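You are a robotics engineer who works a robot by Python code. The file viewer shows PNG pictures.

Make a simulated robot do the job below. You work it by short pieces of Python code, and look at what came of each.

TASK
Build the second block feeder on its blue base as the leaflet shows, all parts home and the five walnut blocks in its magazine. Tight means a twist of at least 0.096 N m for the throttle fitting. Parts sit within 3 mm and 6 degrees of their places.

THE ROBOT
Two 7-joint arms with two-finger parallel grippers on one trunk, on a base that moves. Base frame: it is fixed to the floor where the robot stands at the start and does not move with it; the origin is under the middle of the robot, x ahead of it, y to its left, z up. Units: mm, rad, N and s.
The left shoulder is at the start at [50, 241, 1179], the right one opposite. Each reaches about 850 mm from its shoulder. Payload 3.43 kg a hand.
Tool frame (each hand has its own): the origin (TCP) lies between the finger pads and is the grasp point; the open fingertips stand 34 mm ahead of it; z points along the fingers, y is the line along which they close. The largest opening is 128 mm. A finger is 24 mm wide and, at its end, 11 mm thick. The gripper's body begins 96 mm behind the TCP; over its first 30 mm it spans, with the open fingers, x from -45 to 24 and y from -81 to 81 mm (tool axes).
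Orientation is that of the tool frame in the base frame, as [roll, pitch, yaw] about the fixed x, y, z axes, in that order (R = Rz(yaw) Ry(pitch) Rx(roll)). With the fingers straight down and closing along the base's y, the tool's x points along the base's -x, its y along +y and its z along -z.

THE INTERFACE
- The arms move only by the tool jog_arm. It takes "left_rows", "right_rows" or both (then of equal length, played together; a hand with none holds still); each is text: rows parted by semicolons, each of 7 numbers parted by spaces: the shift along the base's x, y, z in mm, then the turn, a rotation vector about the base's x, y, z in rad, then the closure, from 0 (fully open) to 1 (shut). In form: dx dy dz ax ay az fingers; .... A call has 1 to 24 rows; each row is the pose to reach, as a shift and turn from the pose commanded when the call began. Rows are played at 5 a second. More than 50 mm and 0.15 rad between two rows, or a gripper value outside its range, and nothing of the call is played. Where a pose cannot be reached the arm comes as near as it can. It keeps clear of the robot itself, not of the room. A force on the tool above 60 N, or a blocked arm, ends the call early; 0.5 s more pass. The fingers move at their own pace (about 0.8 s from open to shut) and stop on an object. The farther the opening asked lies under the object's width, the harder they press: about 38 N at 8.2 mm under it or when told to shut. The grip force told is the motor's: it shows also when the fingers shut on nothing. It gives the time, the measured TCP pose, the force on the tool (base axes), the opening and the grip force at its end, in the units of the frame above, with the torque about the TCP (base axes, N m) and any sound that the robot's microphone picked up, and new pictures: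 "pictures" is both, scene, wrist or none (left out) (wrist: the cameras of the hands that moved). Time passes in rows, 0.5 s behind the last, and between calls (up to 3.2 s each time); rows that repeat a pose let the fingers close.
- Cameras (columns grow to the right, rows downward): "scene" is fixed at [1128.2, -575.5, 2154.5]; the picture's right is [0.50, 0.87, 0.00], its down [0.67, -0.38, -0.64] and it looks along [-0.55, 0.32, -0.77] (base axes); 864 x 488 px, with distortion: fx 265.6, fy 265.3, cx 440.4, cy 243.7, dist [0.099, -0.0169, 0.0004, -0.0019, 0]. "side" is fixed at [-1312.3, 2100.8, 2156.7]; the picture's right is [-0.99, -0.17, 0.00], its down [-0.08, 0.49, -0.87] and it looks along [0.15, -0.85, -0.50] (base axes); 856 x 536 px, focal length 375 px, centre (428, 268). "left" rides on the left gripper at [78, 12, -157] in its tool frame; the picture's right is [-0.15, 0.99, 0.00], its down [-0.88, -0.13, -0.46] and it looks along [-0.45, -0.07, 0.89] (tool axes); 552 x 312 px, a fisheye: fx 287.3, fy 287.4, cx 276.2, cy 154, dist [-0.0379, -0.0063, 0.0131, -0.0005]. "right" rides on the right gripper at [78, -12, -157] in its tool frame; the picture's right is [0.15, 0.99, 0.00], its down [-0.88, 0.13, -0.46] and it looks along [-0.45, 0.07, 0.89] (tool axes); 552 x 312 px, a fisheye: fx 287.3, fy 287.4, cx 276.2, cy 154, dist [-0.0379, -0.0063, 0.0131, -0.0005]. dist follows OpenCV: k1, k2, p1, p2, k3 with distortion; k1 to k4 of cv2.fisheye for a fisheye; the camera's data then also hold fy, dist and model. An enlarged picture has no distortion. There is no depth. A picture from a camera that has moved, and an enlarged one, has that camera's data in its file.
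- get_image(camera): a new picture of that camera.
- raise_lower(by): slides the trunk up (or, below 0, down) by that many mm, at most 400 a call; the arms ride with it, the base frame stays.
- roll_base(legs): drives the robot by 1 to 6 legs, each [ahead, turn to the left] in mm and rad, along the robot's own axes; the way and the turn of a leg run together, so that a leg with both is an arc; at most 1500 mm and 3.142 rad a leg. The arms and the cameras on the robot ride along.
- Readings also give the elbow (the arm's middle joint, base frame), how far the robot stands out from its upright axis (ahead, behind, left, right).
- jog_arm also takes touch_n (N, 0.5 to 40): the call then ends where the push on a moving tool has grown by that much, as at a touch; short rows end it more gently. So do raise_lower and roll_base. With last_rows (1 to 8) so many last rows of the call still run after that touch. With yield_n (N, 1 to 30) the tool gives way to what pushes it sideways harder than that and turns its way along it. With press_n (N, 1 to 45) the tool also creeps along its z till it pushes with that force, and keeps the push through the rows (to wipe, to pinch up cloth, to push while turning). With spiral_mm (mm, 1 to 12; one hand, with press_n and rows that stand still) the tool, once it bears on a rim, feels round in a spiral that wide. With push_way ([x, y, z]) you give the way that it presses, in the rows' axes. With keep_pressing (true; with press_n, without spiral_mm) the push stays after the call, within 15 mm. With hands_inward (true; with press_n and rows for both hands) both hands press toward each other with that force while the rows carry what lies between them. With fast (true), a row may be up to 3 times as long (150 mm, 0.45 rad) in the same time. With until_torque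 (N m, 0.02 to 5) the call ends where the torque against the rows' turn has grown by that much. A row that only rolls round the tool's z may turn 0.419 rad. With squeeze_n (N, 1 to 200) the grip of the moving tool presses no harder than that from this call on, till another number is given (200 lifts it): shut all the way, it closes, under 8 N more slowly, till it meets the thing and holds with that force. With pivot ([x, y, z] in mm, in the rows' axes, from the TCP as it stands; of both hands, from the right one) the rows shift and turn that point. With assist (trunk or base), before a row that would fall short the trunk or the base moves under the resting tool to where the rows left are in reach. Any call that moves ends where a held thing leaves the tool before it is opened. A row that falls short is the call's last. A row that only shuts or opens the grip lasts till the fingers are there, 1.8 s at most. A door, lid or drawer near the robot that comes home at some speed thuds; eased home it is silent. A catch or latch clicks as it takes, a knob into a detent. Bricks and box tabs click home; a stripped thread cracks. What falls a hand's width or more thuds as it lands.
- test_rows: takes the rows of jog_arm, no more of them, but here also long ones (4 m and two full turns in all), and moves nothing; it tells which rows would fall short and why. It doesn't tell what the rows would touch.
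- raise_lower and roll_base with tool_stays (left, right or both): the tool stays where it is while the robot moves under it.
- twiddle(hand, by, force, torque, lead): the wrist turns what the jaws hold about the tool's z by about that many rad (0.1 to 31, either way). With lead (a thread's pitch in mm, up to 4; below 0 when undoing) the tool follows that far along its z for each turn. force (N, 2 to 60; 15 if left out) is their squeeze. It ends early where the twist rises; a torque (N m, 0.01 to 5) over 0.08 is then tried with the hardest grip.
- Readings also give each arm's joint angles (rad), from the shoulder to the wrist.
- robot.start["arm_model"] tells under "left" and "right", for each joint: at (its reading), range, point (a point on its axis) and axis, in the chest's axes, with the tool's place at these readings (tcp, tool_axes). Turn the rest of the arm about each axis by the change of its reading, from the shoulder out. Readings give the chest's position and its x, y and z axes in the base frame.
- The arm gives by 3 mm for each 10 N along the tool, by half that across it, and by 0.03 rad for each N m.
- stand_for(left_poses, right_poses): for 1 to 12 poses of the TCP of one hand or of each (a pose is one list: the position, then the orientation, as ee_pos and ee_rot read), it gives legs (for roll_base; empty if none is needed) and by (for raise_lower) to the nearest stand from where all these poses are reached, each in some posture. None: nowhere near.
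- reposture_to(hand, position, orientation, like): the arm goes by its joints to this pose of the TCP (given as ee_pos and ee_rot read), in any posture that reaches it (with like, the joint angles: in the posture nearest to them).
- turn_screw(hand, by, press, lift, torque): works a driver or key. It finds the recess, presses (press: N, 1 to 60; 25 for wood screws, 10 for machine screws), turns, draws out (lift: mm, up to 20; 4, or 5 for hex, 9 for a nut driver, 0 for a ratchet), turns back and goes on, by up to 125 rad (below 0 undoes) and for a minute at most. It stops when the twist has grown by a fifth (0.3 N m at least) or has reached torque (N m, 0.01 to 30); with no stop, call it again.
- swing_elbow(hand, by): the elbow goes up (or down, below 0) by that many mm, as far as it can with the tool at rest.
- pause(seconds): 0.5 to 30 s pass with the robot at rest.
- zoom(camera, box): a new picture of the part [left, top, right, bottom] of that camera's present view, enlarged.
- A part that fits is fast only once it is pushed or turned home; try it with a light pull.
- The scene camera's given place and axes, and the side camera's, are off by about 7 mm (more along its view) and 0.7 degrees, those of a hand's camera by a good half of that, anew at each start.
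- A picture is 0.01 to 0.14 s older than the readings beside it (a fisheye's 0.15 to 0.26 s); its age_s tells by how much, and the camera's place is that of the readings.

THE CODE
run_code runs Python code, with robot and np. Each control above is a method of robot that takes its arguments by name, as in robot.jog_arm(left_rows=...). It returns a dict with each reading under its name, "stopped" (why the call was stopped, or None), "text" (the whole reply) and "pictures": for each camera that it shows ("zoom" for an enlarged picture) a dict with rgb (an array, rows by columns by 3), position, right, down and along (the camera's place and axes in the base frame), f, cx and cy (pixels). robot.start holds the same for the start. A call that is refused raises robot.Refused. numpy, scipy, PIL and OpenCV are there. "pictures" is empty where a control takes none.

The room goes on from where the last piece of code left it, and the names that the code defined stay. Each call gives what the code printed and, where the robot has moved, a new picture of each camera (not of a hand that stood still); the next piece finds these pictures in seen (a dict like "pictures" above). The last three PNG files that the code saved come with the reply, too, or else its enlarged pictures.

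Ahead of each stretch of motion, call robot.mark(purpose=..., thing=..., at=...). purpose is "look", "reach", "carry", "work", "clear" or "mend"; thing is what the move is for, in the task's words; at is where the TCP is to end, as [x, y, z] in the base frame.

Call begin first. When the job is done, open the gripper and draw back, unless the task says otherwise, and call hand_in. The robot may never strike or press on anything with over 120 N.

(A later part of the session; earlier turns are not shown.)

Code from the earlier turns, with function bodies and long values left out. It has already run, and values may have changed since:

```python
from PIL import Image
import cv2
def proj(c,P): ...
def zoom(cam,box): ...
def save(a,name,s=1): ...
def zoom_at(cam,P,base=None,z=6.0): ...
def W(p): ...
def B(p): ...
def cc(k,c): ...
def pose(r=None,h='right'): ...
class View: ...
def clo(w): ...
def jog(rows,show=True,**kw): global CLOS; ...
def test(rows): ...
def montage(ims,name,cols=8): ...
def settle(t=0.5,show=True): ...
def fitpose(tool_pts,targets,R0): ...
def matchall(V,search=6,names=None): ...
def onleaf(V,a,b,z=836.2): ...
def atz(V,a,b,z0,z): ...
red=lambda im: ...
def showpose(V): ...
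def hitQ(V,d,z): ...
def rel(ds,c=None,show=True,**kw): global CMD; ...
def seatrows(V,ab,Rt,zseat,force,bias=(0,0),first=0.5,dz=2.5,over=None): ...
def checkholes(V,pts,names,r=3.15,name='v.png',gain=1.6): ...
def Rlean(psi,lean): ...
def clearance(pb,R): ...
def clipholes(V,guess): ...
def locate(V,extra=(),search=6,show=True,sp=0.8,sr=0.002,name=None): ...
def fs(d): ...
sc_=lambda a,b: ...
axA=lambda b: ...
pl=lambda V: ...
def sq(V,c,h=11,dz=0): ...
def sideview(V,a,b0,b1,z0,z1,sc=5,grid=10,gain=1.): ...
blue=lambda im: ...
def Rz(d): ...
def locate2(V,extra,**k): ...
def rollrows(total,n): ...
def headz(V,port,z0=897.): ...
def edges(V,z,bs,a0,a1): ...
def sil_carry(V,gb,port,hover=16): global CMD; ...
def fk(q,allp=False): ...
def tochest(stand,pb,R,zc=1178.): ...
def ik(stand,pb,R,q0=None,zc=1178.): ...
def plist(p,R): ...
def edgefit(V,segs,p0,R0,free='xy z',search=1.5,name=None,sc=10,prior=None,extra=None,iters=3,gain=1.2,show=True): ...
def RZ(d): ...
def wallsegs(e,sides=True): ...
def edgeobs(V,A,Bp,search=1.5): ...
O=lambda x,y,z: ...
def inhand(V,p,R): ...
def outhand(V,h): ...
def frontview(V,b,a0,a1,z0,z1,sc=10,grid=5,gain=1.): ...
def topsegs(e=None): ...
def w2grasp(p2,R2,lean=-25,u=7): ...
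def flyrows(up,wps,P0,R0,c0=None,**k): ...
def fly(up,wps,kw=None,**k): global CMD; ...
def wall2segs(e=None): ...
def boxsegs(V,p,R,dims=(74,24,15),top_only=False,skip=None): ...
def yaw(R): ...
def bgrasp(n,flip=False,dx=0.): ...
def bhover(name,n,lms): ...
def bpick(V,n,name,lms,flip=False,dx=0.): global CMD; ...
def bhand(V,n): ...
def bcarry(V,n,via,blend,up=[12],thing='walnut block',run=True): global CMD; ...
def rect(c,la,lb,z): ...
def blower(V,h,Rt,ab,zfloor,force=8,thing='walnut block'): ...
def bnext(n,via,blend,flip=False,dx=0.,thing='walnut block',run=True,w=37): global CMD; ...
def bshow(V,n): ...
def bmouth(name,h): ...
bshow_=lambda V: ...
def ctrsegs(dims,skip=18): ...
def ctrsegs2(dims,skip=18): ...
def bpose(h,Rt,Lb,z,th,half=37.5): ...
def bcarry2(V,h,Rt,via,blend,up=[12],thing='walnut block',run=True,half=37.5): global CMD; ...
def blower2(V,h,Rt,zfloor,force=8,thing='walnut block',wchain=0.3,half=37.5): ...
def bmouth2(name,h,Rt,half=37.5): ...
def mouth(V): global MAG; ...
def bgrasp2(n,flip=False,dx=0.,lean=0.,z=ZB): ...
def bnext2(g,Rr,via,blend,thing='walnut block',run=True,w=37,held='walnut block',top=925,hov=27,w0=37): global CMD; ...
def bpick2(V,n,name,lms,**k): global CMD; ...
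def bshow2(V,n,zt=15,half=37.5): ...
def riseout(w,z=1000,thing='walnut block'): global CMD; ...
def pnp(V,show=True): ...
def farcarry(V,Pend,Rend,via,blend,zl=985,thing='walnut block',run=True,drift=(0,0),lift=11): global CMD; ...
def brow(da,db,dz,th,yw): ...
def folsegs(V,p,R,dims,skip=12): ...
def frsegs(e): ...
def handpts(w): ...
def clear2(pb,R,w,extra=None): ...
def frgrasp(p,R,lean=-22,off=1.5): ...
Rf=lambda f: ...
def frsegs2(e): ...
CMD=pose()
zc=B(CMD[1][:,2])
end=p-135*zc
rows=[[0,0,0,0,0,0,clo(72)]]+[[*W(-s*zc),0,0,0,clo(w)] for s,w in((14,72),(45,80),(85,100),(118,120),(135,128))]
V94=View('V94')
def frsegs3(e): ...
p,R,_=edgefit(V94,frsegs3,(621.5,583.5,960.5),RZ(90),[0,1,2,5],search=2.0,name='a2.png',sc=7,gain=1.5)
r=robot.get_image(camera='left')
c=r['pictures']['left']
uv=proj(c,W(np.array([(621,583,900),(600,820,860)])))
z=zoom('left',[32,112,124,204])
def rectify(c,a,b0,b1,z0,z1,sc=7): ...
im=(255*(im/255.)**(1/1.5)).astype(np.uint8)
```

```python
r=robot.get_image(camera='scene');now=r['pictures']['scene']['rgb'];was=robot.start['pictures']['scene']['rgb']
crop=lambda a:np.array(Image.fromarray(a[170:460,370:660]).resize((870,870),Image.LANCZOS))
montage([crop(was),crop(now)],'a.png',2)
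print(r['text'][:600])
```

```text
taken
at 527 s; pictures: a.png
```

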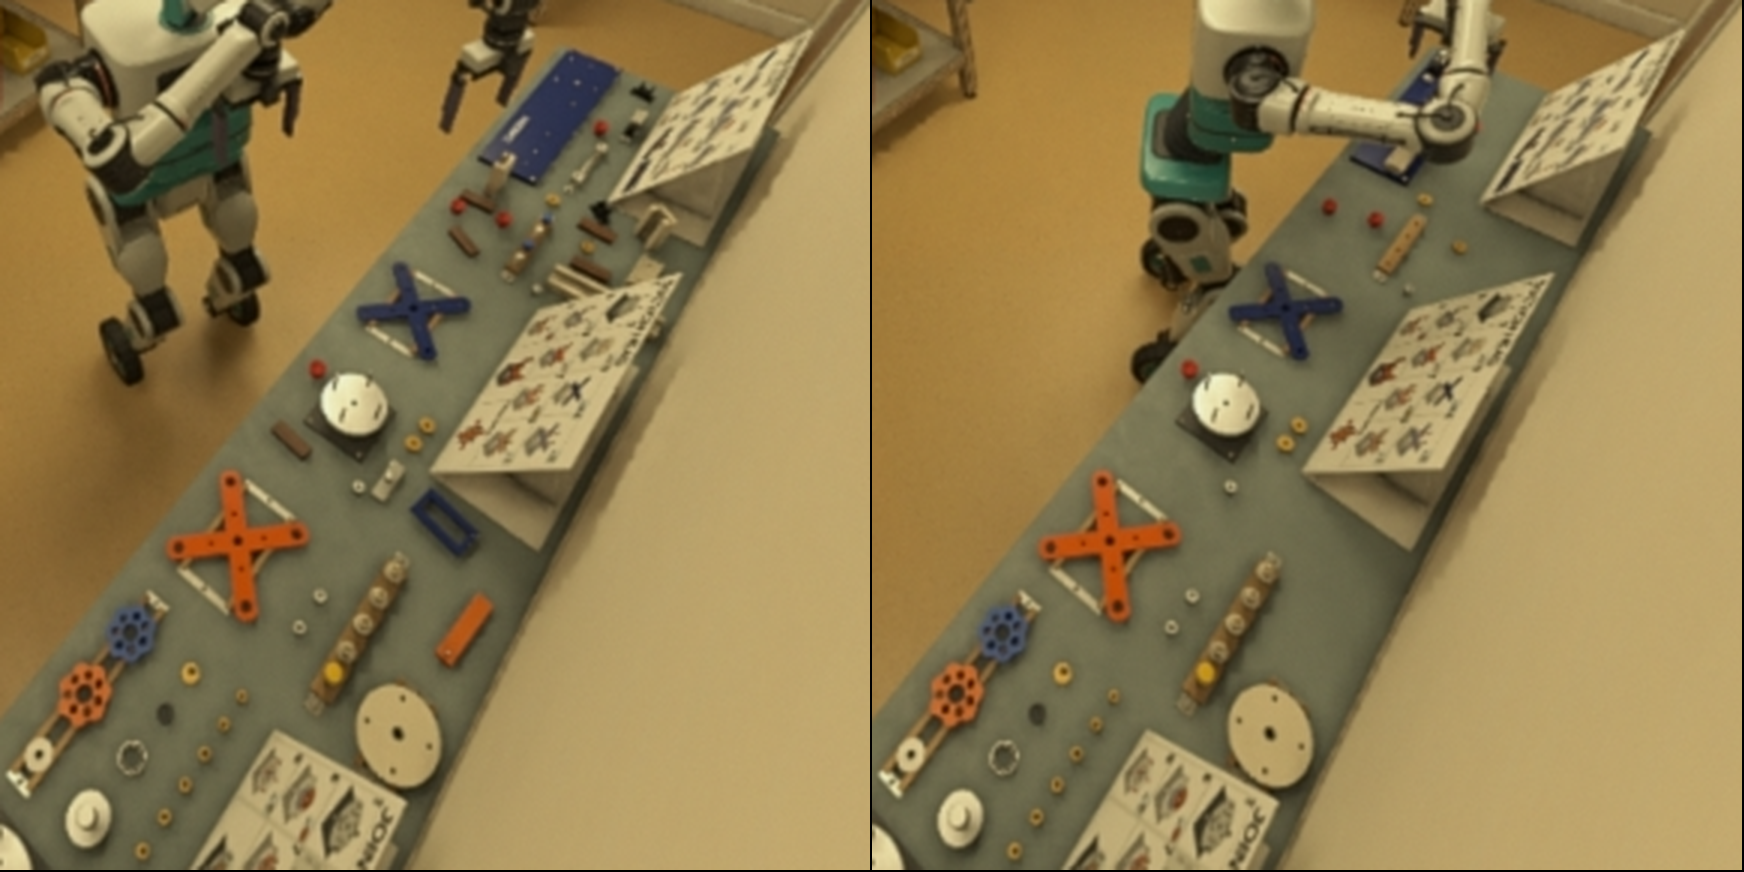

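Request:
hand_in()

```text
Handed in.
```

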